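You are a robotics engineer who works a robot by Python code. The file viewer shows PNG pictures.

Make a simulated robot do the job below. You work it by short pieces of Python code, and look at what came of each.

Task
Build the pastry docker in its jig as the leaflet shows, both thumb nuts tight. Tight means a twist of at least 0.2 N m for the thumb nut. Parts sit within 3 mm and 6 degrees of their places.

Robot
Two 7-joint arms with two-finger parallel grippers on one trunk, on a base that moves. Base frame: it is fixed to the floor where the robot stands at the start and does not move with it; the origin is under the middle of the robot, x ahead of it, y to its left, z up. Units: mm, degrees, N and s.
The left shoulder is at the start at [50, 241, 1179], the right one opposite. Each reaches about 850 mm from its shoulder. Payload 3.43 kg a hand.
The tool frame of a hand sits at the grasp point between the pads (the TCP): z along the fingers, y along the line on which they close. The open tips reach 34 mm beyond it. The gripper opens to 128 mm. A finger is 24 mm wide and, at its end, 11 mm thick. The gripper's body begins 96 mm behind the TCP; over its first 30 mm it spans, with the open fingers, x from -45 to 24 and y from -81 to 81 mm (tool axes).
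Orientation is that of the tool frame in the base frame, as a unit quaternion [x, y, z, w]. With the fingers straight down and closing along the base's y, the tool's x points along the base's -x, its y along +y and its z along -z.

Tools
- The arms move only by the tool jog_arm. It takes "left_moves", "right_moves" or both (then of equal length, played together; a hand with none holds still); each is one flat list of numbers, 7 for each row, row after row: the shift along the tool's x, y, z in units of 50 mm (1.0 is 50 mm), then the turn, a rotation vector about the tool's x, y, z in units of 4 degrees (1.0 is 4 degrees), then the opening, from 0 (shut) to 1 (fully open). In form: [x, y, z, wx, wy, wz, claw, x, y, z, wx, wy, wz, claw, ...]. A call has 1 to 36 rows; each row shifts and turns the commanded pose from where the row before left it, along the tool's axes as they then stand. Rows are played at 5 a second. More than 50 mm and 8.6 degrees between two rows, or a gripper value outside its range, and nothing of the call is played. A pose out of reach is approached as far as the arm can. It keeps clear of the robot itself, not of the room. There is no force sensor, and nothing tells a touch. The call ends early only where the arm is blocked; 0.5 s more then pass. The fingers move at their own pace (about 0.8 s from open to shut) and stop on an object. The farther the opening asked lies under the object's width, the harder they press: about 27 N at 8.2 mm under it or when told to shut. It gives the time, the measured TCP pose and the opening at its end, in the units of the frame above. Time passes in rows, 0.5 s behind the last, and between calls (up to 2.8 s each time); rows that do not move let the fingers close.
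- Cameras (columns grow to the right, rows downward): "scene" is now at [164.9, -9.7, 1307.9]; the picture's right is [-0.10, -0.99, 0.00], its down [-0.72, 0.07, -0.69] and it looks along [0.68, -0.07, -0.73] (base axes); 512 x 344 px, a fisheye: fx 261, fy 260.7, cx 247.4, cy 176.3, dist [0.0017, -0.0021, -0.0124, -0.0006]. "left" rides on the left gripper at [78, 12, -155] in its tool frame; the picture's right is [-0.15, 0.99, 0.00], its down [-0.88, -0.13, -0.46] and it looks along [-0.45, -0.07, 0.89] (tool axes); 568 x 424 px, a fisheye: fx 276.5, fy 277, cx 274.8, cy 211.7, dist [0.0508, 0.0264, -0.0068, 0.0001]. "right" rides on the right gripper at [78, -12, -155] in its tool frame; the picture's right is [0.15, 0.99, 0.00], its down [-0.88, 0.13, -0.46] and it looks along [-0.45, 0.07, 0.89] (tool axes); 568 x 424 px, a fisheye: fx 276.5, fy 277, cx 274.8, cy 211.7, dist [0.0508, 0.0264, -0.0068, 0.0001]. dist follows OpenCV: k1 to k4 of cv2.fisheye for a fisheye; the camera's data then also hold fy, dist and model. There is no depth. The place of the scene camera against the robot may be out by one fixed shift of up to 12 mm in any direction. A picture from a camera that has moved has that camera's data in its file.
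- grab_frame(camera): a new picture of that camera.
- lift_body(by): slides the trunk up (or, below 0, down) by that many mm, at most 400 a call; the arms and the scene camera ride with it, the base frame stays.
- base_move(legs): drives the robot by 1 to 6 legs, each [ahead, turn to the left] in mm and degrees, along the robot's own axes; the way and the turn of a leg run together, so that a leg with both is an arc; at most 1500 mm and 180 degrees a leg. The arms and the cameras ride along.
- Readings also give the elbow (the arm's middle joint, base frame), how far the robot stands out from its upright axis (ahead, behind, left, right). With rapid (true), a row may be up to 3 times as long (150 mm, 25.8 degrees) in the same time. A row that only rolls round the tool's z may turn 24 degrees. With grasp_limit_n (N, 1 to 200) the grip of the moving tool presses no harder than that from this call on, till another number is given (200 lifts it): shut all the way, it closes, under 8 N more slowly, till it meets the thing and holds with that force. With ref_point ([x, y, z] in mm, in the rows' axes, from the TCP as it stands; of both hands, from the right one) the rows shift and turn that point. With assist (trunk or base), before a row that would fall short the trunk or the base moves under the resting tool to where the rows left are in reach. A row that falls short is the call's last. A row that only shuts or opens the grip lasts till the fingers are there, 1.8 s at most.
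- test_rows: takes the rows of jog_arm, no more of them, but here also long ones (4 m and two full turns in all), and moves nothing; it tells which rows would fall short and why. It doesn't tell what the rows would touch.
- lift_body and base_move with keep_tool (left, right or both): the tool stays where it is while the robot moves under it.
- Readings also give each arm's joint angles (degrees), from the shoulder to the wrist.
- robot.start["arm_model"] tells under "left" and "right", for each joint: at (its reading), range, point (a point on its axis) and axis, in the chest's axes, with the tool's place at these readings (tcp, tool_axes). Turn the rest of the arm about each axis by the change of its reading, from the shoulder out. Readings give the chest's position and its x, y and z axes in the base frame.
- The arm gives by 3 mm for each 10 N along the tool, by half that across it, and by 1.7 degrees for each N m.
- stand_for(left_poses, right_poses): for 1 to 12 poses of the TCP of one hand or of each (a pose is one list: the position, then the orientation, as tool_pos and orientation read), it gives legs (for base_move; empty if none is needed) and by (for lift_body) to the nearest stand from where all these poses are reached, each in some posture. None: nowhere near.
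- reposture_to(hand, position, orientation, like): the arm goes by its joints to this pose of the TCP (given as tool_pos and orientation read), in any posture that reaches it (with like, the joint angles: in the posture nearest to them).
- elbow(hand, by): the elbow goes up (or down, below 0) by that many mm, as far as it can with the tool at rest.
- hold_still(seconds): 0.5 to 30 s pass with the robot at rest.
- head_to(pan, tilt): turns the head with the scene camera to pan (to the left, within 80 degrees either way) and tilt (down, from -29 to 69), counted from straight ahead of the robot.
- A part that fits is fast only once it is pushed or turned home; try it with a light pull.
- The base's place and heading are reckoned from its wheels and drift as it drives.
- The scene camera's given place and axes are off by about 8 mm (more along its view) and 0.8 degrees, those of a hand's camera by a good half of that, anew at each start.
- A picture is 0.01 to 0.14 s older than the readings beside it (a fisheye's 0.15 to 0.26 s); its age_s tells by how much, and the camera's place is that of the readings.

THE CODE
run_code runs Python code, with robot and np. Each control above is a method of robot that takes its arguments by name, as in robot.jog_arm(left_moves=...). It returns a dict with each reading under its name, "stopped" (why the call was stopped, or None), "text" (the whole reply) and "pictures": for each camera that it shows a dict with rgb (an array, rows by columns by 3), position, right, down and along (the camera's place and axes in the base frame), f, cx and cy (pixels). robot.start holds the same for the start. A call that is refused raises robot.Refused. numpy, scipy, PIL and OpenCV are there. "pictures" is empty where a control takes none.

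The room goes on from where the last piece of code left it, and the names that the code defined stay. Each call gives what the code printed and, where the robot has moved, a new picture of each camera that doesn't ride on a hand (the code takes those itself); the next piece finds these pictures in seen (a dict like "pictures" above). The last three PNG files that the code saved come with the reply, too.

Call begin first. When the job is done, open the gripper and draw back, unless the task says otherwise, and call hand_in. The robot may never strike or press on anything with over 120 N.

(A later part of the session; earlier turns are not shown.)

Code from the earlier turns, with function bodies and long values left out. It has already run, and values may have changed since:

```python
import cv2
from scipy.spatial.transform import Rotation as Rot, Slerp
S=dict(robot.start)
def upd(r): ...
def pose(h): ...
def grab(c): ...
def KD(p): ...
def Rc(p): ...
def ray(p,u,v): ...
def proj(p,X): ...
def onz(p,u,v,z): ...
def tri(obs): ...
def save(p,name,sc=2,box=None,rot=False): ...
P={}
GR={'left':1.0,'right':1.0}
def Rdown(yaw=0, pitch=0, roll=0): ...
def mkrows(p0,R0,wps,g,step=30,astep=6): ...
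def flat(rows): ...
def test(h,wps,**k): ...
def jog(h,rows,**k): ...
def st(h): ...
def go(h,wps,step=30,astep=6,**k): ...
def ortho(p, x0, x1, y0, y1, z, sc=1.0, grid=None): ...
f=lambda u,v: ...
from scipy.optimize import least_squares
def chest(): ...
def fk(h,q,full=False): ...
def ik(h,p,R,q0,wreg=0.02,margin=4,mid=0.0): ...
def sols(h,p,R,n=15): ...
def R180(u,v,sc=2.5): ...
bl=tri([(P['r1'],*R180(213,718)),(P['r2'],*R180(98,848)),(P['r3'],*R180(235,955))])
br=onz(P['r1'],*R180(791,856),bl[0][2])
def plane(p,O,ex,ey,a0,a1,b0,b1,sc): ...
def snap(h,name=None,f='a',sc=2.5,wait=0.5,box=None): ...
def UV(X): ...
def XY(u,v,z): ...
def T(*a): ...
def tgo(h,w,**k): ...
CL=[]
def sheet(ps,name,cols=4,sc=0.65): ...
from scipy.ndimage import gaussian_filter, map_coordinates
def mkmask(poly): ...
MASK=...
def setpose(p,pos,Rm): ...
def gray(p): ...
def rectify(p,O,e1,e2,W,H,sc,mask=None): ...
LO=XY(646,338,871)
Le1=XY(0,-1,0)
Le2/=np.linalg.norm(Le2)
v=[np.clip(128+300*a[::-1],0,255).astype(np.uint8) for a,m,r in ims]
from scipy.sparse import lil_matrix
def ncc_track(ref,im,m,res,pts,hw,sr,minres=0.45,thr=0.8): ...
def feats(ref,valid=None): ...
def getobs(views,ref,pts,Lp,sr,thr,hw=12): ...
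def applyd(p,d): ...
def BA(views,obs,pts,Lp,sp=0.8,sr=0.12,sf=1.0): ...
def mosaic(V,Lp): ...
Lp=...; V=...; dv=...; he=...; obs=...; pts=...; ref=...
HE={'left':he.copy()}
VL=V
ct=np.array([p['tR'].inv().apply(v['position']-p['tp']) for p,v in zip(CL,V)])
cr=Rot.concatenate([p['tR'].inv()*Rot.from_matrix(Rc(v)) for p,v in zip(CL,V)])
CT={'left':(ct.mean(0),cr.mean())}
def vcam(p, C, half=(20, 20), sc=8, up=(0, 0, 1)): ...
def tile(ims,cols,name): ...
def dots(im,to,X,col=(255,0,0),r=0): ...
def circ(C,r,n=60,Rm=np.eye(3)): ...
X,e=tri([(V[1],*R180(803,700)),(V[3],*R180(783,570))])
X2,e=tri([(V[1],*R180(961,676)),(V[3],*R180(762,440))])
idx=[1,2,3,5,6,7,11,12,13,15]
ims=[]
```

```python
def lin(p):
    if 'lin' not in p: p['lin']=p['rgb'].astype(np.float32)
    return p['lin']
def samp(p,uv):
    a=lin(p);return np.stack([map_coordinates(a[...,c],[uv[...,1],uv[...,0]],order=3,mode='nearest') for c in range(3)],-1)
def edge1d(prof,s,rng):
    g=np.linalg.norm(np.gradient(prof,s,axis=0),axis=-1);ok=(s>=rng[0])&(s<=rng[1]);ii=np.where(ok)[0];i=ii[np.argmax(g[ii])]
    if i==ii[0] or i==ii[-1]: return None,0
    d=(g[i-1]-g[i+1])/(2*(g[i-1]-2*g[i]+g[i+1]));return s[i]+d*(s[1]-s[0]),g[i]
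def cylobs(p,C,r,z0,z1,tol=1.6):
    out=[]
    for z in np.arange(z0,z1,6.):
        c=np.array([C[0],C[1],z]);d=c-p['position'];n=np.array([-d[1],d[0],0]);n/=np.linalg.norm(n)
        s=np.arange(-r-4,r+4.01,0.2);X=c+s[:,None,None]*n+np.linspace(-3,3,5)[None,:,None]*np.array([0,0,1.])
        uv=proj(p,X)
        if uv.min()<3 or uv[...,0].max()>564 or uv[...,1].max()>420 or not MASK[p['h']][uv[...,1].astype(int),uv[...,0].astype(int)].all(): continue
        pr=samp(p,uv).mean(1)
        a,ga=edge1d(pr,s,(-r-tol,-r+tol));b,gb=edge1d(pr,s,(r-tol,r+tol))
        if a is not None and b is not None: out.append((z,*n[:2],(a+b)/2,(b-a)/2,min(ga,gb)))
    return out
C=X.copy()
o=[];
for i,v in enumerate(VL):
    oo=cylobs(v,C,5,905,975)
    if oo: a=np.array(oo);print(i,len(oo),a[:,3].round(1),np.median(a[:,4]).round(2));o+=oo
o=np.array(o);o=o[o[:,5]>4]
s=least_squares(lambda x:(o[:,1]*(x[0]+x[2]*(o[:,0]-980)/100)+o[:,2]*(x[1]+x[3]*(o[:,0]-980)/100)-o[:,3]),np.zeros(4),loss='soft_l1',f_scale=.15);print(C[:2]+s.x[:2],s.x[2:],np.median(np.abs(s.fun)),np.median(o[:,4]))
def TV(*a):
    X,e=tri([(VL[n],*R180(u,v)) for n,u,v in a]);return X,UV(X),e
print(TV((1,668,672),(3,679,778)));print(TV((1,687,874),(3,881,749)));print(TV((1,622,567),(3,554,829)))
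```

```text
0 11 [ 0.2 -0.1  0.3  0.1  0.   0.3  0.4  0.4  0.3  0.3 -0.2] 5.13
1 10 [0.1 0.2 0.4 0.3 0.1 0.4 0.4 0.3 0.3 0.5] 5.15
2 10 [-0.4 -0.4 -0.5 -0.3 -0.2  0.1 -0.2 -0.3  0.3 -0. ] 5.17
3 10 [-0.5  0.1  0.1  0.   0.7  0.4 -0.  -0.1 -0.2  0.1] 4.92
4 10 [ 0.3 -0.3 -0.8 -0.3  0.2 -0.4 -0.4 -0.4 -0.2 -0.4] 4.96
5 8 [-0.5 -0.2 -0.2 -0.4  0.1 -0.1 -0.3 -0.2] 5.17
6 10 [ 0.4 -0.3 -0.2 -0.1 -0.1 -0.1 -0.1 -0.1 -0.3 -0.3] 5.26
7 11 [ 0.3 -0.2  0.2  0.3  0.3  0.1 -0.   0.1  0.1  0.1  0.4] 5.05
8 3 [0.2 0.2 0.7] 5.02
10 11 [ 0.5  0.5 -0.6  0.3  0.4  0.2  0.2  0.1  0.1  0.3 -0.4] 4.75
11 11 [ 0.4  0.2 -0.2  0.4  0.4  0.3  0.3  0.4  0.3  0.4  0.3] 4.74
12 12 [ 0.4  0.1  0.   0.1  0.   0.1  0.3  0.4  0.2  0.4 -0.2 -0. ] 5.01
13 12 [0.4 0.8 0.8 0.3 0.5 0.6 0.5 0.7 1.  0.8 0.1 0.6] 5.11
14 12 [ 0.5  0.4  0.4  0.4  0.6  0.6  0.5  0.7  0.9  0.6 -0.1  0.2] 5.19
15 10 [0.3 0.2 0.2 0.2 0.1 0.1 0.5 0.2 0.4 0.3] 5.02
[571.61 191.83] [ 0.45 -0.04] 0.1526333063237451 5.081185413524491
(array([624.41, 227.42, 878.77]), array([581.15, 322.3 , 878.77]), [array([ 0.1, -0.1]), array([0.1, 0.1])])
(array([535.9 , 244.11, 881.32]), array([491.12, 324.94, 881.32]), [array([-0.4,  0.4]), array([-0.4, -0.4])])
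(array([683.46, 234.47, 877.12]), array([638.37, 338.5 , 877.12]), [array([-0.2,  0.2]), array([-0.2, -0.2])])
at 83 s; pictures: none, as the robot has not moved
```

```python
REF=dict(ref=ref,pts=pts,Lp=Lp)
def refresh_ref(views):
    r,val=mosaic(views,REF['Lp']);REF['ref']=r;REF['pts']=feats(r,cv2.erode(val.astype(np.uint8),np.ones((25,25)))>0)
refresh_ref(VL)
D=[np.zeros(3),np.eye(3)]   # map <- odometry
def tomap(p):
    q=applyd(p,HE[p['h']]);return setpose(q,D[1]@q['position']+D[0],D[1]@Rc(q))
def fmask(h,w):
    # mask of the gripper at opening w
    m=MASK[h].copy()
    if w>120: return m
    m=BODY[h].copy();t,R=CT[h];pp=setpose(dict(f=276.5,fy=277.,cx=274.8,cy=211.7,dist=np.array([0.0508,0.0264,-0.0068,0.0001])),t,R.as_matrix())
    im=np.zeros((424,568),np.uint8)
    for sg in (1,-1):
        X=np.array([[x,sg*(w/2+y),z] for z,th in [(36,12),(0,16),(-40,20),(-70,20),(-96,20)] for x in (-14,14) for y in (-1,th)])
        cv2.fillConvexPoly(im,cv2.convexHull(proj(pp,X).astype(np.int32)),255)
    return m&(cv2.dilate(im,np.ones((7,7),np.uint8))==0)
BODY={'left':mkmask([(120,0),(40,150),(185,350),(190,440),(235,472),(420,440),(1030,365),(1240,355),(1295,260),(1395,80),(1340,0)]),
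      'right':mkmask([(210,0),(165,60),(255,230),(265,300),(300,338),(470,340),(1070,415),(1240,450),(1315,365),(1300,310),(1410,160),(1330,0)])}
def locate(q,sr=6,sp=1.0,srot=0.15,verbose=True):
    O,e1,e2=REF['Lp'];pts=REF['pts'];mk=fmask(q['h'],q['w']);cur=q;n=0
    for it in range(3):
        im,m,res=rectify(cur,O,e1,e2,425,300,1.0,mask=mk)
        tr=ncc_track(REF['ref'],im,m,res,pts,12,sr if it==0 else 4,thr=0.8 if it==0 else 0.86,minres=0.4)
        if len(tr)<4:
            if verbose: print('locate: too few',len(tr))
            q['n']=0;return q
        X=np.array([O+pts[k][0]*e1+pts[k][1]*e2 for k in tr]);uv=proj(cur,np.array([O+a*e1+b*e2 for a,b,c in tr.values()]))
        pri=np.array([sp]*3+[srot]*3)
        def f(d):
            r=(proj(applyd(q,d),X)-uv)/0.12;a=np.linalg.norm(r,axis=1,keepdims=True)+1e-9;r=r*np.sqrt(np.log1p((a/2)**2))*2/a
            return np.r_[r.ravel(),d/pri]
        if it==0: d=least_squares(lambda d:np.r_[((proj(applyd(q,d),X)-uv)/0.3).ravel(),d/pri],np.zeros(6),loss='soft_l1').x
        s=least_squares(f,d);d=s.x;cur=applyd(q,d)
    cov=np.linalg.inv(s.jac.T@s.jac);t,R=CT[q['h']]
    def tip(d): 
        c=applyd(q,d);return c['position']+Rc(c)@R.inv().apply(np.array([0,0,30])-t)
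    J=np.array([(tip(d+1e-3*np.eye(6)[i])-tip(d))/1e-3 for i in range(6)]).T
    cur['n']=len(tr);cur['sd']=np.sqrt(np.diag(J@cov@J.T))
    if verbose: print('locate n',len(tr),'err',np.median(np.linalg.norm(proj(cur,X)-uv,axis=1)).round(2),'tip shift',tip(d)-tip(0*d),'sd',cur['sd'],'rot',d[3:])
    return cur
def toolof(p):
    t,R=CT[p['h']];Rt=Rot.from_matrix(Rc(p))*R.inv();return p['position']-Rt.apply(t),Rt
CUR={}
def see(h,loc=True,f=None,setD=False,wait=0.5,**k):
    p=snap(h,f=f,wait=wait);q=tomap(p)
    if loc: q=locate(q,**k)
    if setD and q.get('n',0)>=8:
        a=applyd(p,HE[h]);Rm=Rc(q)@Rc(a).T;yaw=np.arctan2(Rm[1,0]-Rm[0,1],Rm[0,0]+Rm[1,1]);D[1]=Rot.from_euler('z',yaw).as_matrix();D[0]=q['position']-D[1]@a['position']
        print('D',D[0],np.degrees(yaw).round(2))
    CUR[h]=toolof(q);return q
def desc(R):
    m=R.as_matrix();return 'yaw %.2f z %s'%(np.degrees(np.arctan2(-m[0,1],m[1,1])),m[:2,2].round(4).tolist())
def mv(h,wps,step=30,astep=6,check=True,**k):
    p,R=CUR[h]
    if check:
        rows=mkrows(p,R,wps,GR[h],45,8);t=robot.test_rows(**{h+'_moves':flat(rows[:36])})['text']
        if 'every row' not in t: print('NOT MOVED',t);raise RuntimeError('reach')
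    r=jog(h,mkrows(p,R,wps,GR[h],step,astep),**k)
    for w in wps:
        p=np.array(w[0],float)
        if len(w)>1 and w[1] is not None: R=w[1]
    CUR[h]=(p,R);return r
q=see('left');print(CUR['left'][0],desc(CUR['left'][1]))
mv('left',[(CUR['left'][0]+[0,0,25],None)])
mv('left',[([571.7,191.8,1042],Rdown(-99))])
q=see('left');print(CUR['left'][0],desc(CUR['left'][1]))
for dlt in [[0,0,0],[.5,0,0],[.5,0,0],[0,.5,0],[0,.5,0],[-1,-1,0],[0,0,-2],[0,0,2]]:
    p0=CUR['left'][0];mv('left',[(p0+dlt,None)],check=False);q=see('left',verbose=False);print(dlt,CUR['left'][0]-p0,desc(CUR['left'][1]),q['n'],q['sd'])
```

```text
locate n 11 err 0.06 tip shift [0.15 0.73 0.28] sd [0.29 0.12 0.38] rot [ 0.   -0.01  0.07]
[ 587.2   205.19 1019.16] yaw -9.17 z [0.0037, -0.0027]
locate n 19 err 0.04 tip shift [ 0.34  0.77 -0.82] sd [0.11 0.23 0.17] rot [ 0.04 -0.01  0.06]
[ 571.97  192.56 1043.38] yaw -99.01 z [0.0005, 0.001]
[0, 0, 0] [ 0.46 -1.01 -1.83] yaw -98.93 z [-0.0001, 0.0006] 19 [0.11 0.23 0.17]
[0.5, 0, 0] [0.04 0.1  0.01] yaw -98.92 z [-0.0001, 0.0006] 19 [0.11 0.22 0.17]
[0.5, 0, 0] [ 1.09  0.08 -0.03] yaw -98.91 z [-0.0, 0.0009] 18 [0.11 0.25 0.17]
[0, 0.5, 0] [-0.15  0.93 -0.01] yaw -98.94 z [-0.0002, 0.0005] 18 [0.11 0.25 0.17]
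[0, 0.5, 0] [-0.    0.05  0.01] yaw -98.92 z [-0.0001, 0.0007] 18 [0.11 0.25 0.17]
[-1, -1, 0] [-0.99 -0.01  0.05] yaw -98.97 z [-0.0003, 0.0002] 19 [0.11 0.22 0.17]
[0, 0, -2] [-0.04 -0.03 -2.04] yaw -98.96 z [-0.0008, 0.0002] 19 [0.11 0.23 0.17]
[0, 0, 2] [-0.04  0.18  1.53] yaw -98.95 z [0.0002, 0.0002] 19 [0.11 0.22 0.17]
at 96 s; pictures: scene
```

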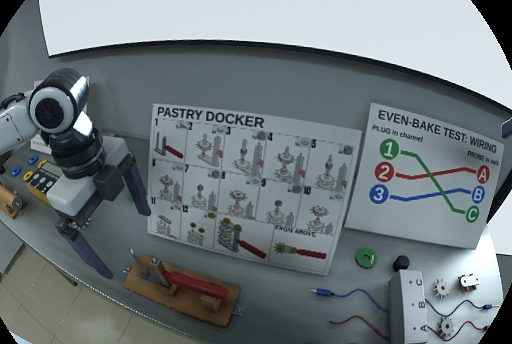

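```python
def rel(h,d,n=1,**k):
    R=CUR[h][1];v=R.inv().apply(np.array(d,float))/50/n
    r=jog(h,[list(v)+[0,0,0,GR[h]]]*n,**k);CUR[h]=(CUR[h][0]+d,R);return r
p00=CUR['left'][0].copy();cum=np.zeros(3)
for dlt in [[.3,0,0]]*6+[[-.3,0,0]]*6+[[0,5,0],[0,-5,0],[0,0,0],[0,0,10],[0,0,-10],[0,0,0]]:
    rel('left',dlt);cum+=dlt;q=see('left',verbose=False);print(cum,CUR['left'][0]-p00,S['left_joint angles'],S['chest position'])
upd(robot.hold_still(seconds=3));q=see('left',verbose=False);print(cum,CUR['left'][0]-p00)
```

```text
[0.3 0.  0. ] [ 0.03 -1.19 -0.09] [92.2, 71.2, -82.5, 131.1, 96.9, -96.8, -29.4] [199.6, -31.1, 1232.7]
[0.6 0.  0. ] [ 0.03 -1.18 -0.09] [92.2, 71.2, -82.5, 131.1, 96.9, -96.8, -29.5] [199.6, -31.1, 1232.7]
[0.9 0.  0. ] [ 1.06 -0.97 -0.05] [92.2, 71.1, -82.5, 130.9, 96.9, -96.8, -29.6] [199.6, -31.1, 1232.7]
[1.2 0.  0. ] [ 1.73 -1.5   0.23] [92.2, 70.9, -82.5, 130.7, 96.9, -96.8, -29.5] [199.6, -31.1, 1232.7]
[1.5 0.  0. ] [ 1.75 -1.46  0.28] [92.2, 70.9, -82.5, 130.7, 96.9, -96.8, -29.5] [199.6, -31.1, 1232.7]
[1.8 0.  0. ] [ 1.76 -1.46  0.26] [92.2, 70.9, -82.5, 130.7, 96.9, -96.8, -29.5] [199.6, -31.1, 1232.7]
[1.5 0.  0. ] [ 1.76 -1.47  0.25] [92.2, 70.9, -82.5, 130.7, 96.9, -96.8, -29.5] [199.6, -31.1, 1232.7]
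[1.2 0.  0. ] [ 1.69 -0.58  1.31] [92.3, 71.1, -82.4, 130.7, 97.0, -97.0, -29.7] [199.6, -31.1, 1232.7]
[0.9 0.  0. ] [ 1.63 -0.61  1.3 ] [92.3, 71.1, -82.4, 130.7, 97.0, -97.0, -29.7] [199.6, -31.1, 1232.7]
[0.6 0.  0. ] [ 1.65 -0.59  1.29] [92.3, 71.1, -82.4, 130.7, 97.0, -97.0, -29.7] [199.6, -31.1, 1232.7]
[0.3 0.  0. ] [ 0.62 -0.62  1.09] [92.3, 71.2, -82.3, 130.9, 97.1, -97.0, -29.6] [199.6, -31.1, 1232.7]
[-0.  0.  0.] [ 0.65 -0.59  1.06] [92.3, 71.2, -82.4, 130.9, 97.1, -97.0, -29.6] [199.6, -31.1, 1232.7]
[-0.  5.  0.] [0.18 4.77 1.14] [92.2, 72.3, -82.2, 131.0, 97.1, -97.0, -30.6] [199.6, -31.1, 1232.7]
[-0.  0.  0.] [ 0.85 -0.17  1.16] [92.1, 71.2, -82.2, 130.9, 97.0, -97.0, -29.6] [199.6, -31.1, 1232.7]
[-0.  0.  0.] [ 0.85 -0.2   1.15] [92.1, 71.2, -82.2, 130.9, 97.0, -97.0, -29.6] [199.6, -31.1, 1232.7]
[-0.  0. 10.] [-0.1  -1.19 10.04] [94.7, 70.6, -81.0, 130.4, 99.9, -99.2, -29.2] [198.4, -31.5, 1223.4]
[-0.  0.  0.] [ 0.04 -1.44  0.19] [93.4, 70.8, -81.7, 130.7, 98.4, -98.0, -29.3] [198.4, -31.5, 1223.4]
[-0.  0.  0.] [ 0.19 -1.36  0.49] [93.4, 70.9, -81.7, 130.7, 98.4, -98.0, -29.3] [198.4, -31.5, 1223.4]
[-0.  0.  0.] [ 0.17 -1.4   0.45]
at 117 s; pictures: scene
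```

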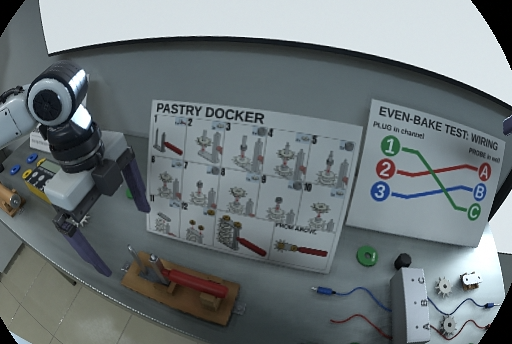

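```python
mv('left',[([640,330,1045],Rdown(-70)),([682,436,1000],Rdown(-50))]);st('left')
q1=see('left',f='a')
mv('left',[([682,436,950],Rdown(-50))])
q2=see('left',f='b');st('left')
```

```text
left pos [681.2 436.7 999. ] x [-0.647, 0.763, 0.001] z [-0.006, -0.004, -1.0] w 127.9 q [84.1, 83.9, -81.2, 89.2, 89.5, -93.1, -35.4] elb [386.2, 490.5, 1223.1] t 119.2
locate: too few 0
locate: too few 0
left pos [683.5 435.4 952. ] x [-0.637, 0.771, 0.001] z [0.004, 0.005, -1.0] w 127.9 q [78.5, 83.6, -84.6, 89.2, 88.6, -83.8, -35.6] elb [389.6, 490.4, 1222.0] t 121.1
at 121 s; pictures: scene, a.png, b.png
```

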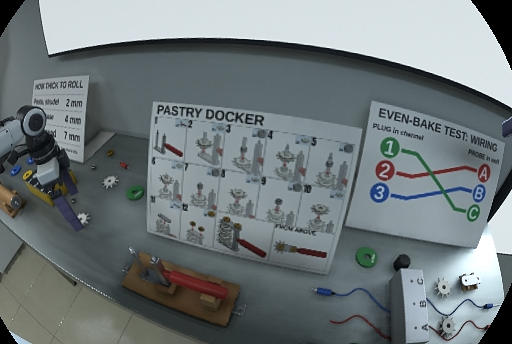

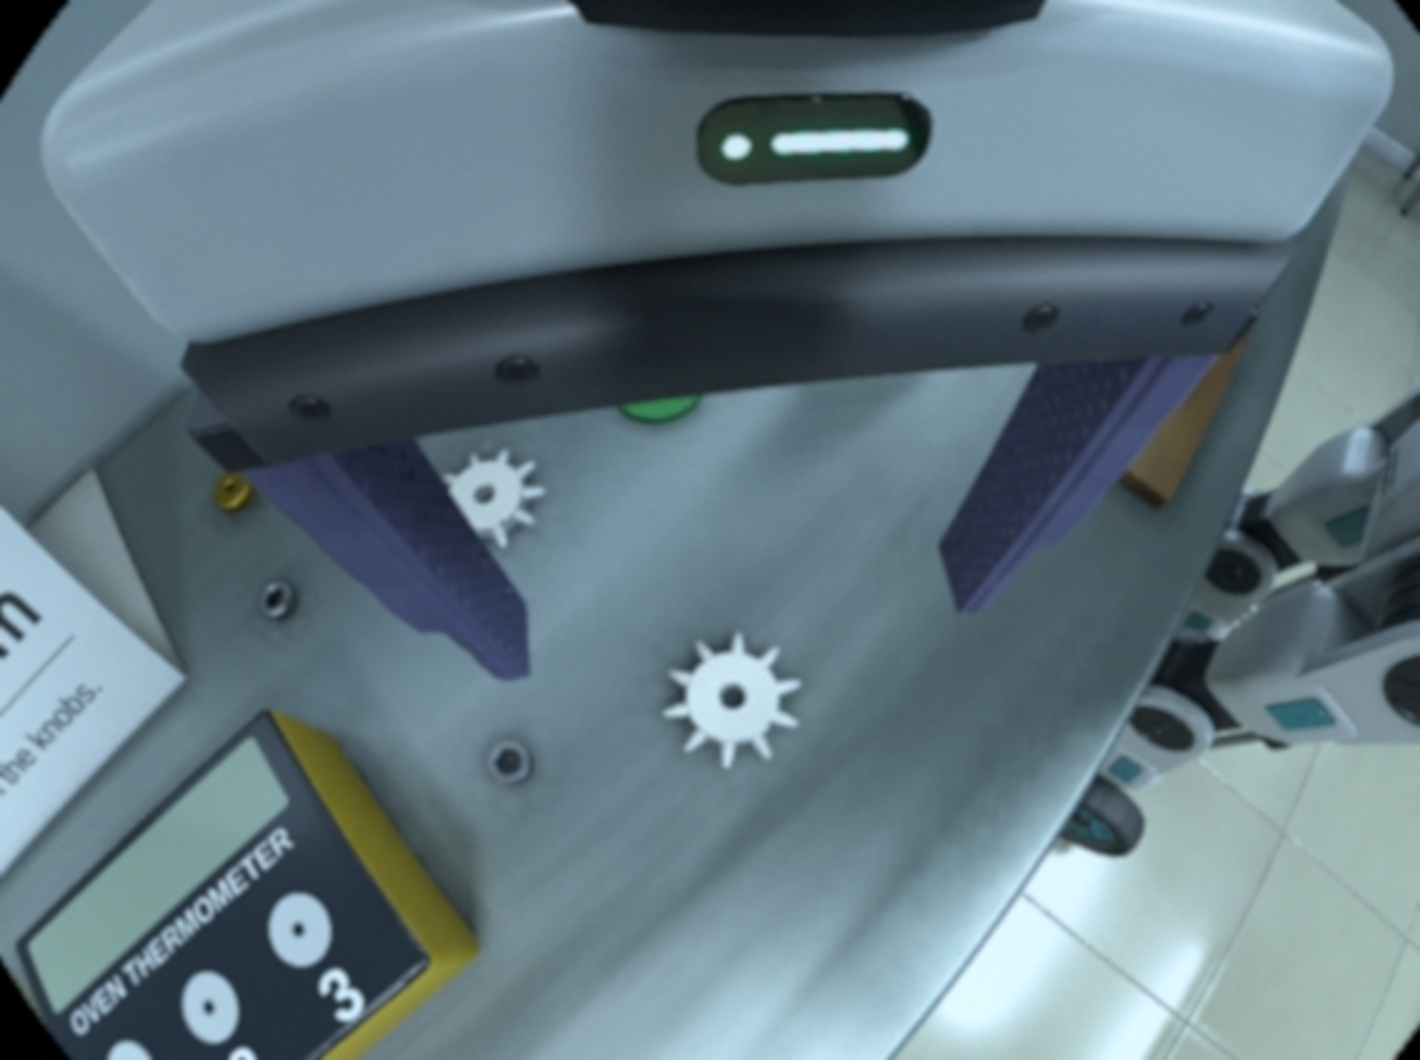

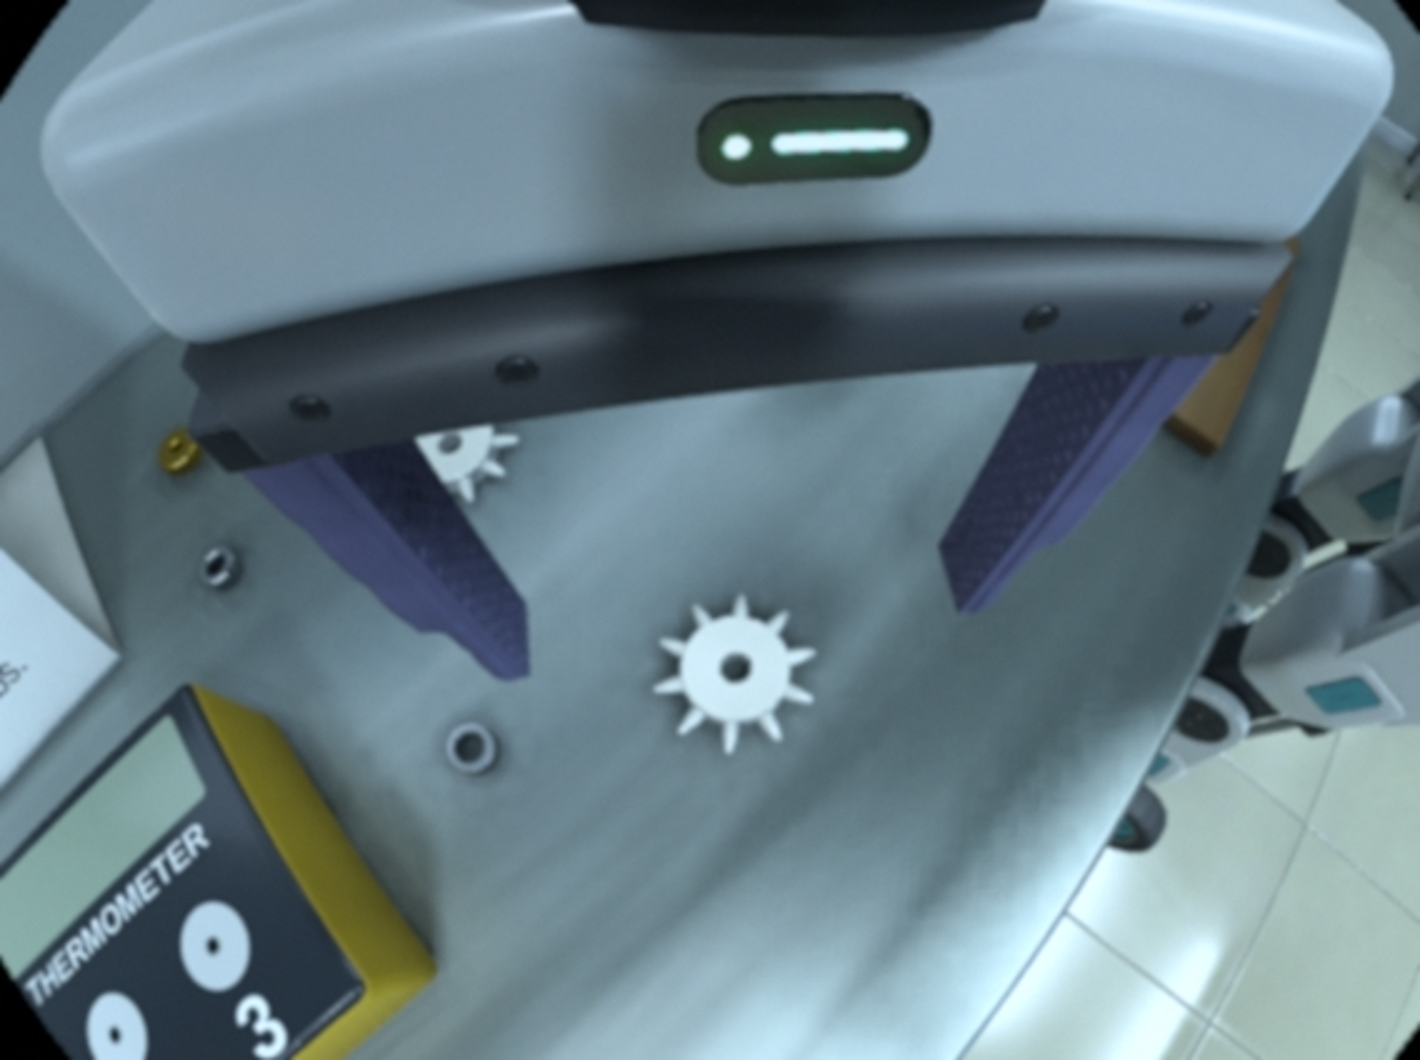

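```python
def grip(h,w,n=1,**k):
    GR[h]=float(np.clip(w/128,0,1));r=jog(h,[[0,0,0,0,0,0,GR[h]]]*n,**k);return S[h+'_grip_width']
mv('left',[([682,436,950],Rdown(-130))]);q3=see('left',loc=False)
mv('left',[([682,436,950],Rdown(30))]);q4=see('left',loc=False)
mv('left',[([682,436,950],Rdown(-50))]);print(grip('left',0,3));q5=see('left',loc=False)
print(grip('left',56,3));q6=see('left',loc=False)
def blobc(p,X,r):
    # centre of a dark hole near X
    uv=proj(p,X);u0,v0=uv.round().astype(int);g=p['rgb'].astype(float).mean(2)[v0-r:v0+r+1,u0-r:u0+r+1]
    w=np.clip(np.percentile(g,85)*0.75-g,0,None);yy,xx=np.mgrid[-r:r+1,-r:r+1];w*=np.hypot(xx,yy)<=r
    return u0+(w*xx).sum()/w.sum(),v0+(w*yy).sum()/w.sum()
X=onz(q2,*R180(735,667),878);print(X)
VW=[q1,q2,q3,q4]
X,e=tri([(p,*blobc(p,X,14)) for p in VW]);print(X,e)
X,e=tri([(p,*blobc(p,X,11)) for p in VW]);print(X,e)
tile([ortho(p,X[0]-36,X[0]+36,X[1]-36,X[1]+36,X[2],5,10) for p in VW],4,'a')
save(np.hstack([q5['rgb'][120:270,190:340],q6['rgb'][120:270,190:340]]),'b',5,rot=True)
```

```text
0.3
55.7
[683.12 441.08 878.  ]
[681.64 441.76 879.8 ] [array([0.4, 0.8]), array([-0.7, -0.4]), array([-0.8, -0.5]), array([-0.3, -0. ])]
[681.63 441.76 879.78] [array([0.4, 0.8]), array([-0.7, -0.4]), array([-0.8, -0.5]), array([-0.3,  0. ])]
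at 138 s; pictures: scene, a.png, b.png
```

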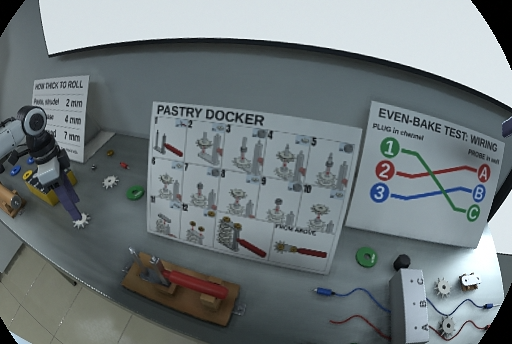

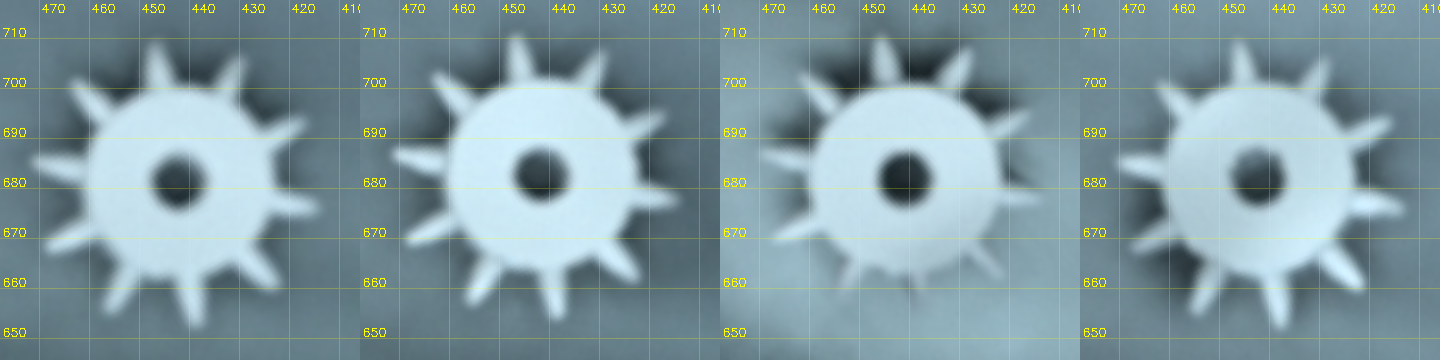

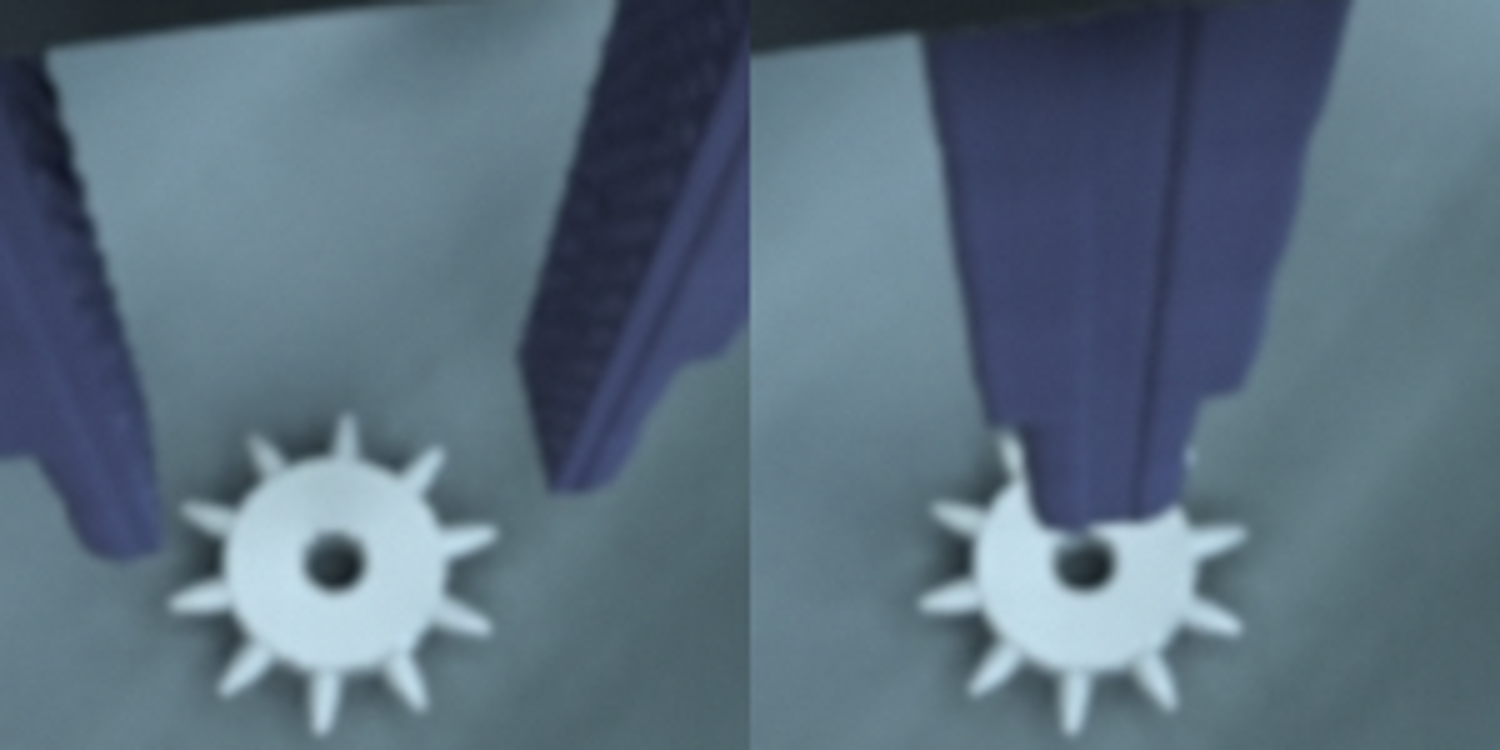

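```python
def toolcam(h,dy=0):
    t,R=CT[h];return setpose(dict(f=276.5,fy=277.,cx=274.8,cy=211.7,dist=np.array([0.0508,0.0264,-0.0068,0.0001])),t-[0,dy,0],R.as_matrix())
cr=lambda a,b:(339.5-(a+.5)/5,269.5-(b+.5)/5)
for n,sg,o,c in [('L near',1,(529,675),(160,548)),('R near',-1,(958,610),(550,492)),('R far',-1,(940,546),(517,355))]:
    print(n,tri([(toolcam('left',sg*127.9/2),*R180(*o)),(toolcam('left',sg*55.7/2),*cr(*c))]))
for n,sg,o in [('L near',1,(529,675)),('L far',1,(526,603)),('R near',-1,(958,610)),('R far',-1,(940,546))]:
    p=toolcam('left');d=ray(p,*R180(*o));print(n,p['position']+d*(sg*63.95-p['position'][1])/d[1], onz(p,*R180(*o),34))
save(np.hstack([np.clip(q2['rgb'][135:205,335:405]*1.6,0,255),np.clip(q2['rgb'][165:235,150:220]*1.6,0,255)]).astype(np.uint8),'a',10,rot=True)
```

```text
L near (array([10.71,  1.34, 31.75]), [array([0. , 0.2]), array([-0. , -0.2])])
R near (array([11.02, -0.57, 30.43]), [array([-0.1, -0.3]), array([0.1, 0.3])])
R far (array([-9.63,  0.45, 26.82]), [array([0. , 0.1]), array([-0. , -0.1])])
L near [12.48 63.95 26.71] [10.15 65.86 34.  ]
L far [-9.75 63.95 26.36] [-13.09  65.96  34.  ]
R near [ 11.25 -63.95  29.  ] [  9.64 -66.02  34.  ]
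R far [-10.04 -63.95  27.94] [-12.68 -66.48  34.  ]
at 138 s; pictures: a.png
```

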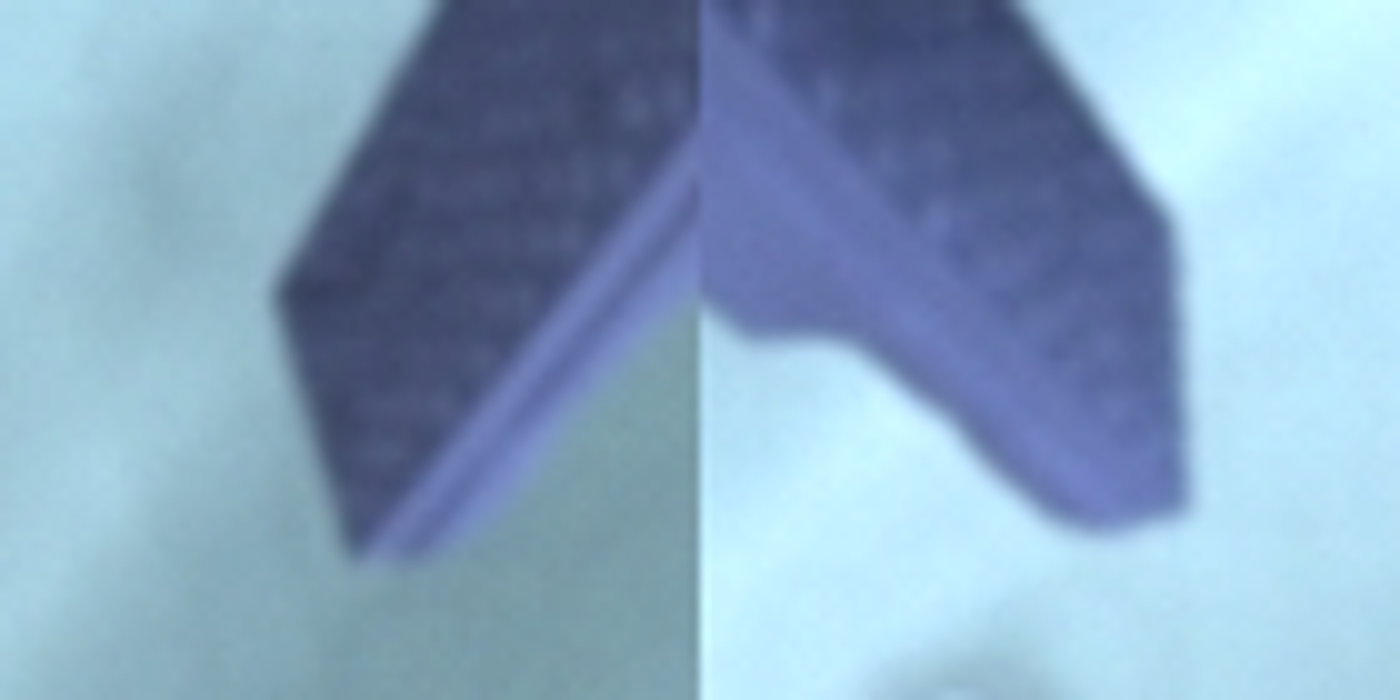

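```python
def fitcircle(p,C,r,Rm=np.eye(3),sign=None,tol=2.0,angs=None,free_r=True,iters=3,mask=None):
    # circle in plane through C with axes Rm; sign=+1: brighter outside
    C=np.array(C,float)
    if angs is None: angs=np.arange(0,360,6.)
    t=np.radians(angs);dirs=np.cos(t)[:,None]*Rm[:,0]+np.sin(t)[:,None]*Rm[:,1]
    for it in range(iters):
        s=np.arange(-tol-1,tol+1.01,0.15);uv=proj(p,C+(r+s)[None,:,None]*dirs[:,None,:]);pr=samp(p,uv);A=[];b=[];w=[]
        for k in range(len(t)):
            if mask is not None and not mask[uv[k,:,1].round().astype(int),uv[k,:,0].round().astype(int)].all(): continue
            if sign is None: e,g=edge1d(pr[k],s,(-tol,tol))
            else:
                gg=np.clip(sign*np.gradient(pr[k].mean(1),s),0,None);ii=np.where(np.abs(s)<=tol)[0];i=ii[np.argmax(gg[ii])]
                if i in(ii[0],ii[-1]): continue
                e=s[i]+0.15*(gg[i-1]-gg[i+1])/(2*(gg[i-1]-2*gg[i]+gg[i+1]));g=gg[i]
            if e is not None: A.append([np.cos(t[k]),np.sin(t[k]),1]);b.append(e);w.append(g)
        A=np.array(A);b=np.array(b);w=np.minimum(np.array(w)/np.median(w),1)
        if not free_r: A=A[:,:2]
        so=least_squares(lambda x:(A@x-b)*w,np.zeros(A.shape[1]),loss='cauchy',f_scale=0.15)
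        C=C+so.x[0]*Rm[:,0]+so.x[1]*Rm[:,1]
        if free_r: r+=so.x[2]
    return C,r,np.median(np.abs(so.fun))
def spikephase(p,C,Rm=np.eye(3),mask=None):
    t=np.radians(np.arange(0,360,1.));dirs=np.cos(t)[:,None]*Rm[:,0]+np.sin(t)[:,None]*Rm[:,1]
    v=np.mean([samp(p,proj(p,np.array(C)-4*Rm[:,2]+r*dirs)).mean(1) for r in(22,23.5,25)],0)
    v=v-gaussian_filter(v,12,mode='wrap');return (np.degrees(np.angle((v*np.exp(10j*t)).sum()))/10)%36
def wheelfit(p,C):
    C,r,e=fitcircle(p,C,5.5,sign=1,tol=3);ph=spikephase(p,C)
    C2,r2,e2=fitcircle(p,C,19,sign=-1,angs=np.concatenate([ph+18+36*np.arange(10)+d for d in(-4,0,4)]))
    return C,r,ph,C2,r2
ZT=872.
for p in VW+[q6]: print(wheelfit(p,[681.6,441.8,880]))
C,r,ph,_,_=wheelfit(q6,[681.6,441.8,880]);yaw=ph-72
grip('left',72)
mv('left',[([C[0],C[1],915],Rdown(yaw))]);q=see('left',loc=False);C=wheelfit(q,C)[0];print(C,CUR['left'][0],desc(CUR['left'][1]))
mv('left',[([C[0],C[1],910],Rdown(yaw))]);
z=910
for i in range(9):
    q=see('left',loc=False);Cn=wheelfit(q,C)[0];tp,tR=CUR['left'];print(z,tp,S['left_tool_pos'],'wheel in tool',tR.inv().apply(Cn-tp),desc(tR))
    if tp[2]-z>2.5: break
    rel('left',[0,0,-1.3]);z-=1.3
```

```text
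(array([681.21, 442.12, 880.  ]), np.float64(4.985842097259473), np.float64(8.503974006537437), array([681.29, 442.17, 880.  ]), np.float64(19.35843253407607))
(array([682.72, 441.63, 880.  ]), np.float64(5.099791866852163), np.float64(8.534969627941567), array([682.79, 441.64, 880.  ]), np.float64(19.415578287749778))
(array([681.88, 440.87, 880.  ]), np.float64(5.079989379258994), np.float64(8.753652146746886), array([682.13, 440.88, 880.  ]), np.float64(19.18972214101848))
(array([682.28, 442.08, 880.  ]), np.float64(5.374383107227304), np.float64(8.419144580113302), array([681.9 , 442.27, 880.  ]), np.float64(19.41494356533497))
(array([681.97, 442.04, 880.  ]), np.float64(5.149161946717019), np.float64(8.552938604249254), array([681.88, 442.12, 880.  ]), np.float64(19.2836915496621))
[682.5  441.96 880.  ] [681.97 441.5  915.46] yaw -63.06 z [-0.0001, 0.005]
910 [682.3  442.13 908.68] [681.2, 443.0, 908.3] wheel in tool [ 0.36 -0.46 28.68] yaw -63.53 z [0.0008, -0.0045]
908.7 [683.06 443.25 908.12] [682.2, 442.9, 907.6] wheel in tool [-0.31 -0.57 28.12] yaw -63.52 z [0.0005, -0.0024]
907.4000000000001 [683.25 443.47 907.22] [681.6, 443.8, 906.4] wheel in tool [-1.   -0.88 27.22] yaw -63.60 z [-0.0008, -0.0027]
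906.1000000000001 [683.4  443.   905.77] [682.8, 444.4, 905.7] wheel in tool [-1.47 -0.88 25.78] yaw -63.42 z [-0.0014, -0.0063]
904.8000000000002 [682.43 442.79 905.17] [682.0, 443.8, 903.9] wheel in tool [-1.47 -1.   25.17] yaw -63.53 z [0.001, -0.0015]
903.5000000000002 [682.38 442.78 905.15] [682.0, 443.8, 903.8] wheel in tool [-1.41 -1.08 25.15] yaw -63.52 z [0.0019, -0.001]
902.2000000000003 [682.31 442.74 905.17] [681.9, 443.7, 903.8] wheel in tool [-1.33 -1.   25.17] yaw -63.52 z [0.0021, -0.0012]
at 147 s; pictures: scene
```

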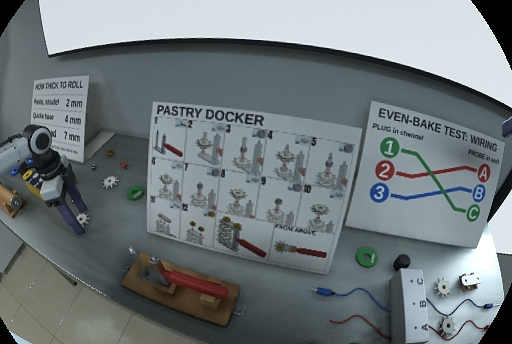

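```python
rel('left',[0,0,4.0])
for i in range(5):
    q=see('left',loc=False);Cn=wheelfit(q,C)[0];tp,tR=CUR['left'];e=tR.inv().apply(Cn-tp);print(tp,'wheel in tool',e)
    if abs(e[0])<0.5 and abs(e[1])<1: break
    rel('left',tR.apply([e[0]*.8,e[1]*.8,0]))
print(grip('left',0,4,grasp_limit_n=15))
q=see('left',loc=False);tp,tR=CUR['left'];f=wheelfit(q,C);print(tp,tR.inv().apply(f[0]-tp),f[2],desc(tR))
save(q,'a',6,(200,130,350,240),rot=True)
```

```text
[682.31 443.67 905.13] wheel in tool [-1.38  0.19 25.14]
[682.49 442.61 904.27] wheel in tool [-0.15 -0.21 24.27]
55.3
[682.46 442.72 904.15] [-0.44  0.25 24.15] 8.566861889499634 yaw -63.61 z [-0.0001, -0.003]
at 152 s; pictures: scene, a.png
```

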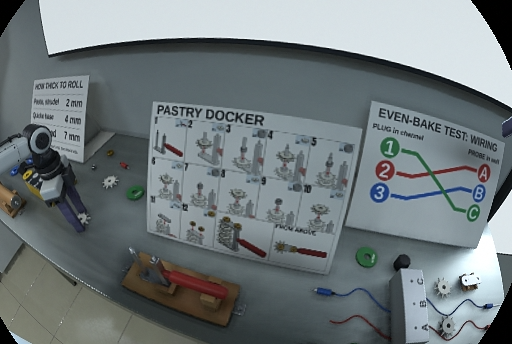

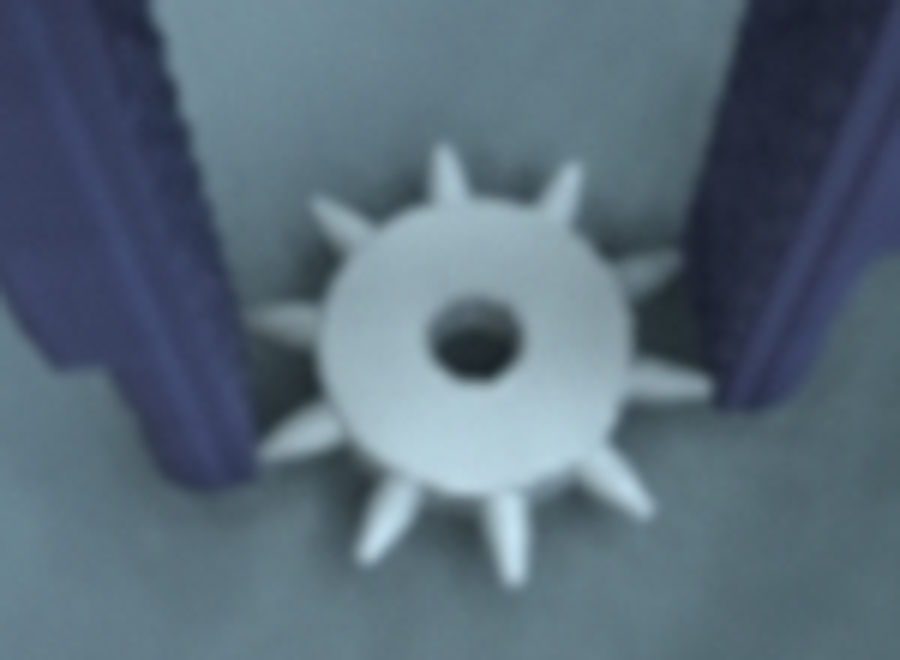

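```python
def intool(p):
    t,R=CT[p['h']];return setpose(p,t,R.as_matrix())
FL=np.diag([1.,-1,-1])
def wheel_in_tool(p,zt):
    pt=intool(p);C,r,e=fitcircle(pt,[0,0,zt],5.3,sign=1,tol=3);ph=spikephase(pt,C,FL)
    C2,r2,e2=fitcircle(pt,C,19,FL,sign=-1,angs=np.concatenate([ph+18+36*np.arange(10)+d for d in(-4,0,4)]))
    return C,r,(ph+18)%36-18,C2,r2
print(wheel_in_tool(q,24.8))
mv('left',[(CUR['left'][0]+[0,0,30],None)],step=10)
q=see('left',loc=False);print(wheel_in_tool(q,24.8),S['left_grip_width'])
AX=np.array([571.7,191.8])
mv('left',[([682,440,1050],None),([*AX,1045],Rdown(-101))])
q=see('left',f='a');print(wheel_in_tool(q,24.8),S['left_grip_width'],CUR['left'][0],desc(CUR['left'][1]))
```

```text
(array([-0.69,  0.2 , 24.8 ]), np.float64(5.471890141110102), np.float64(0.17018940242662595), array([-0.4 ,  0.16, 24.8 ]), np.float64(19.15265970594621))
(array([-0.6 ,  0.11, 24.8 ]), np.float64(5.460053093419664), np.float64(0.1596260359662196), array([-0.3,  0.1, 24.8]), np.float64(19.14959668851807)) 55.3
locate n 34 err 0.04 tip shift [0.1  0.55 0.21] sd [0.09 0.14 0.12] rot [0.09 0.02 0.04]
(array([-0.57,  0.43, 24.8 ]), np.float64(5.528793958855149), np.float64(-0.265187624814601), array([-0.75,  0.22, 24.8 ]), np.float64(19.0198677988451)) 55.3 [ 573.23  190.24 1046.42] yaw -101.23 z [0.0019, 0.0011]
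at 157 s; pictures: scene, a.png
```

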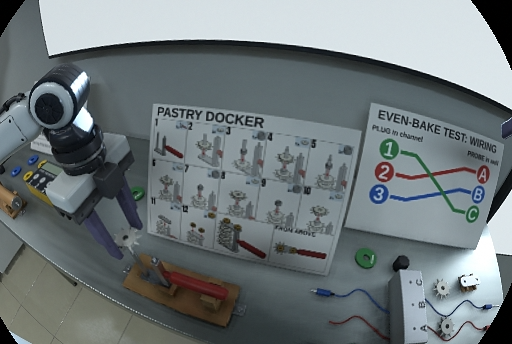

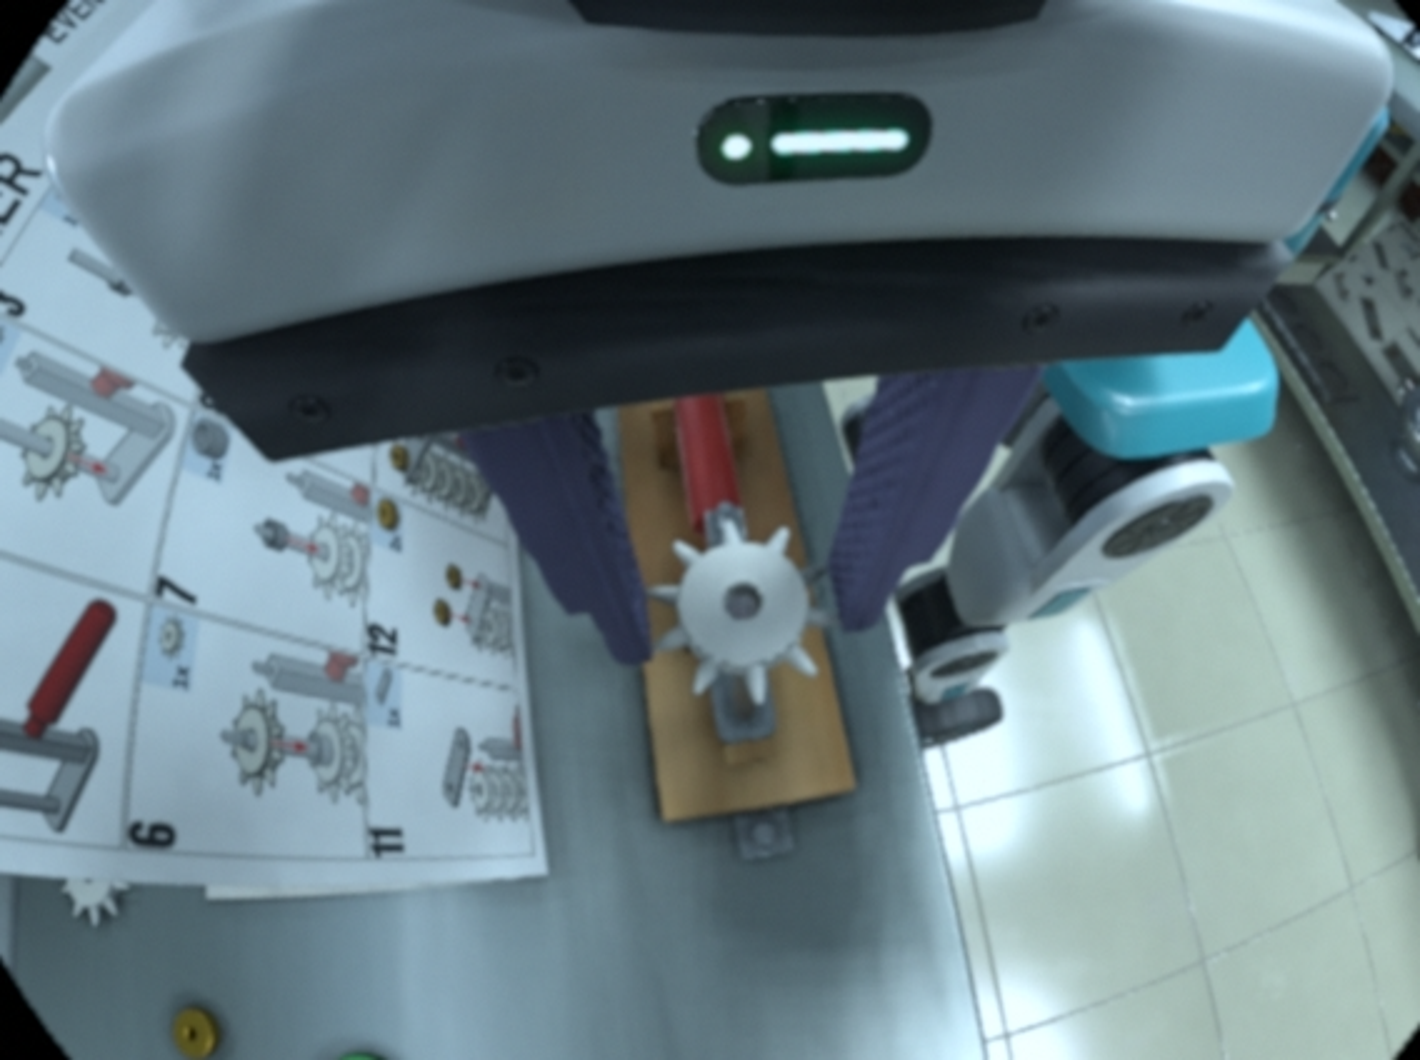

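```python
CR=[]
tgo('right',[(XY(600,-200,1200),Rdown(-9,35))])
seq=[(XY(610,-50,1080),Rdown(-9,35)),(XY(630,20,1050),Rdown(20,35)),(XY(610,50,1040),Rdown(50,30)),(XY(600,40,1030),Rdown(81,10)),(XY(600,40,1030),Rdown(100,20)),
     (XY(615,0,1030),Rdown(30,15,15)),(XY(630,-10,1030),Rdown(-9,15)),(XY(620,-30,1030),Rdown(-50,20)),(XY(600,-20,1030),Rdown(-99,0)),(XY(600,-20,1030),Rdown(-130,0)),(XY(620,-20,1040),Rdown(-60,5,-15)),(XY(620,-30,1060),Rdown(0,25,-15))]
for w in seq:
    try: tgo('right',[w]);CR.append(snap('right',f=None))
    except RuntimeError: pass
sheet(CR,'a')
```

```text
right pos [ 560.6 -293.5 1199.5] x [-0.81, 0.126, -0.572] z [0.566, -0.086, -0.82] w 128.0 q [120.3, 56.7, -81.7, 134.4, 91.3, -94.7, 77.3] elb [329.9, -551.5, 1325.8] t 158.9
right pos [ 594.3 -144.3 1077.7] x [-0.809, 0.127, -0.575] z [0.567, -0.095, -0.818] w 128.0 q [108.5, 22.0, -95.9, 129.0, 70.6, -90.7, 107.5] elb [472.0, -418.0, 1316.7] t 160.8
right pos [ 627.1  -79.  1051.6] x [-0.769, -0.28, -0.575] z [0.54, 0.2, -0.818] w 128.0 q [103.0, 22.7, -97.9, 122.7, 64.1, -70.9, 78.0] elb [476.1, -422.8, 1284.9] t 162.8
right pos [ 609.7  -45.3 1039.4] x [-0.558, -0.663, -0.499] z [0.321, 0.382, -0.867] w 128.0 q [101.9, 23.7, -98.1, 116.7, 79.6, -57.8, 39.2] elb [475.8, -427.3, 1282.3] t 165.0
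right pos [ 599.8  -53.8 1030.2] x [-0.149, -0.973, -0.175] z [0.024, 0.173, -0.985] w 128.0 q [101.6, 13.8, -96.0, 99.0, 101.9, -75.2, -6.3] elb [497.9, -378.1, 1282.5] t 167.4
right pos [ 598.5  -54.8 1028.9] x [0.165, -0.926, -0.339] z [-0.06, 0.333, -0.941] w 128.0 q [95.7, 19.6, -91.7, 98.6, 105.7, -72.4, -31.9] elb [489.1, -408.0, 1253.3] t 169.1
right pos [ 607.3  -95.9 1029. ] x [-0.837, -0.479, -0.266] z [0.349, -0.092, -0.933] w 128.0 q [109.6, 11.0, -103.5, 111.6, 84.0, -79.9, 64.2] elb [492.4, -367.3, 1324.3] t 172.5
right pos [ 620.7 -110.1 1031.8] x [-0.955, 0.151, -0.255] z [0.251, -0.046, -0.967] w 128.0 q [107.1, 15.3, -101.3, 107.0, 88.9, -79.3, 91.5] elb [487.1, -387.4, 1309.9] t 174.7
right pos [ 607.2 -125.  1027.6] x [-0.604, 0.719, -0.343] z [0.221, -0.262, -0.939] w 128.0 q [110.5, 8.1, -105.0, 104.0, 92.6, -87.7, 134.1] elb [491.5, -349.4, 1327.5] t 177.1
right pos [ 590.3 -113.5 1031.8] x [0.159, 0.987, -0.0] z [-0.003, 0.0, -1.0] w 128.0 q [106.7, 16.7, -100.4, 101.5, 104.9, -81.8, 172.3] elb [483.6, -395.3, 1305.9] t 179.7
right pos [ 587.8 -113.5 1029.7] x [0.639, 0.77, 0.002] z [0.005, -0.002, -1.0] w 128.0 q [142.7, -6.0, -142.1, 102.6, 154.6, -46.2, 173.2] elb [412.8, -268.8, 1459.8] t 182.3
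right pos [ 609.5 -117.7 1040.6] x [-0.495, 0.865, -0.086] z [0.265, 0.056, -0.963] w 128.0 q [141.4, 4.4, -134.9, 113.0, 121.1, -38.1, 130.3] elb [412.1, -319.8, 1458.3] t 185.6
right pos [ 606.5 -125.2 1058.5] x [-0.907, 0.0, -0.422] z [0.407, 0.268, -0.873] w 128.0 q [135.5, 23.9, -128.5, 125.2, 90.7, -35.9, 85.8] elb [403.3, -420.9, 1418.2] t 188.7
at 189 s; pictures: scene, a.png
```

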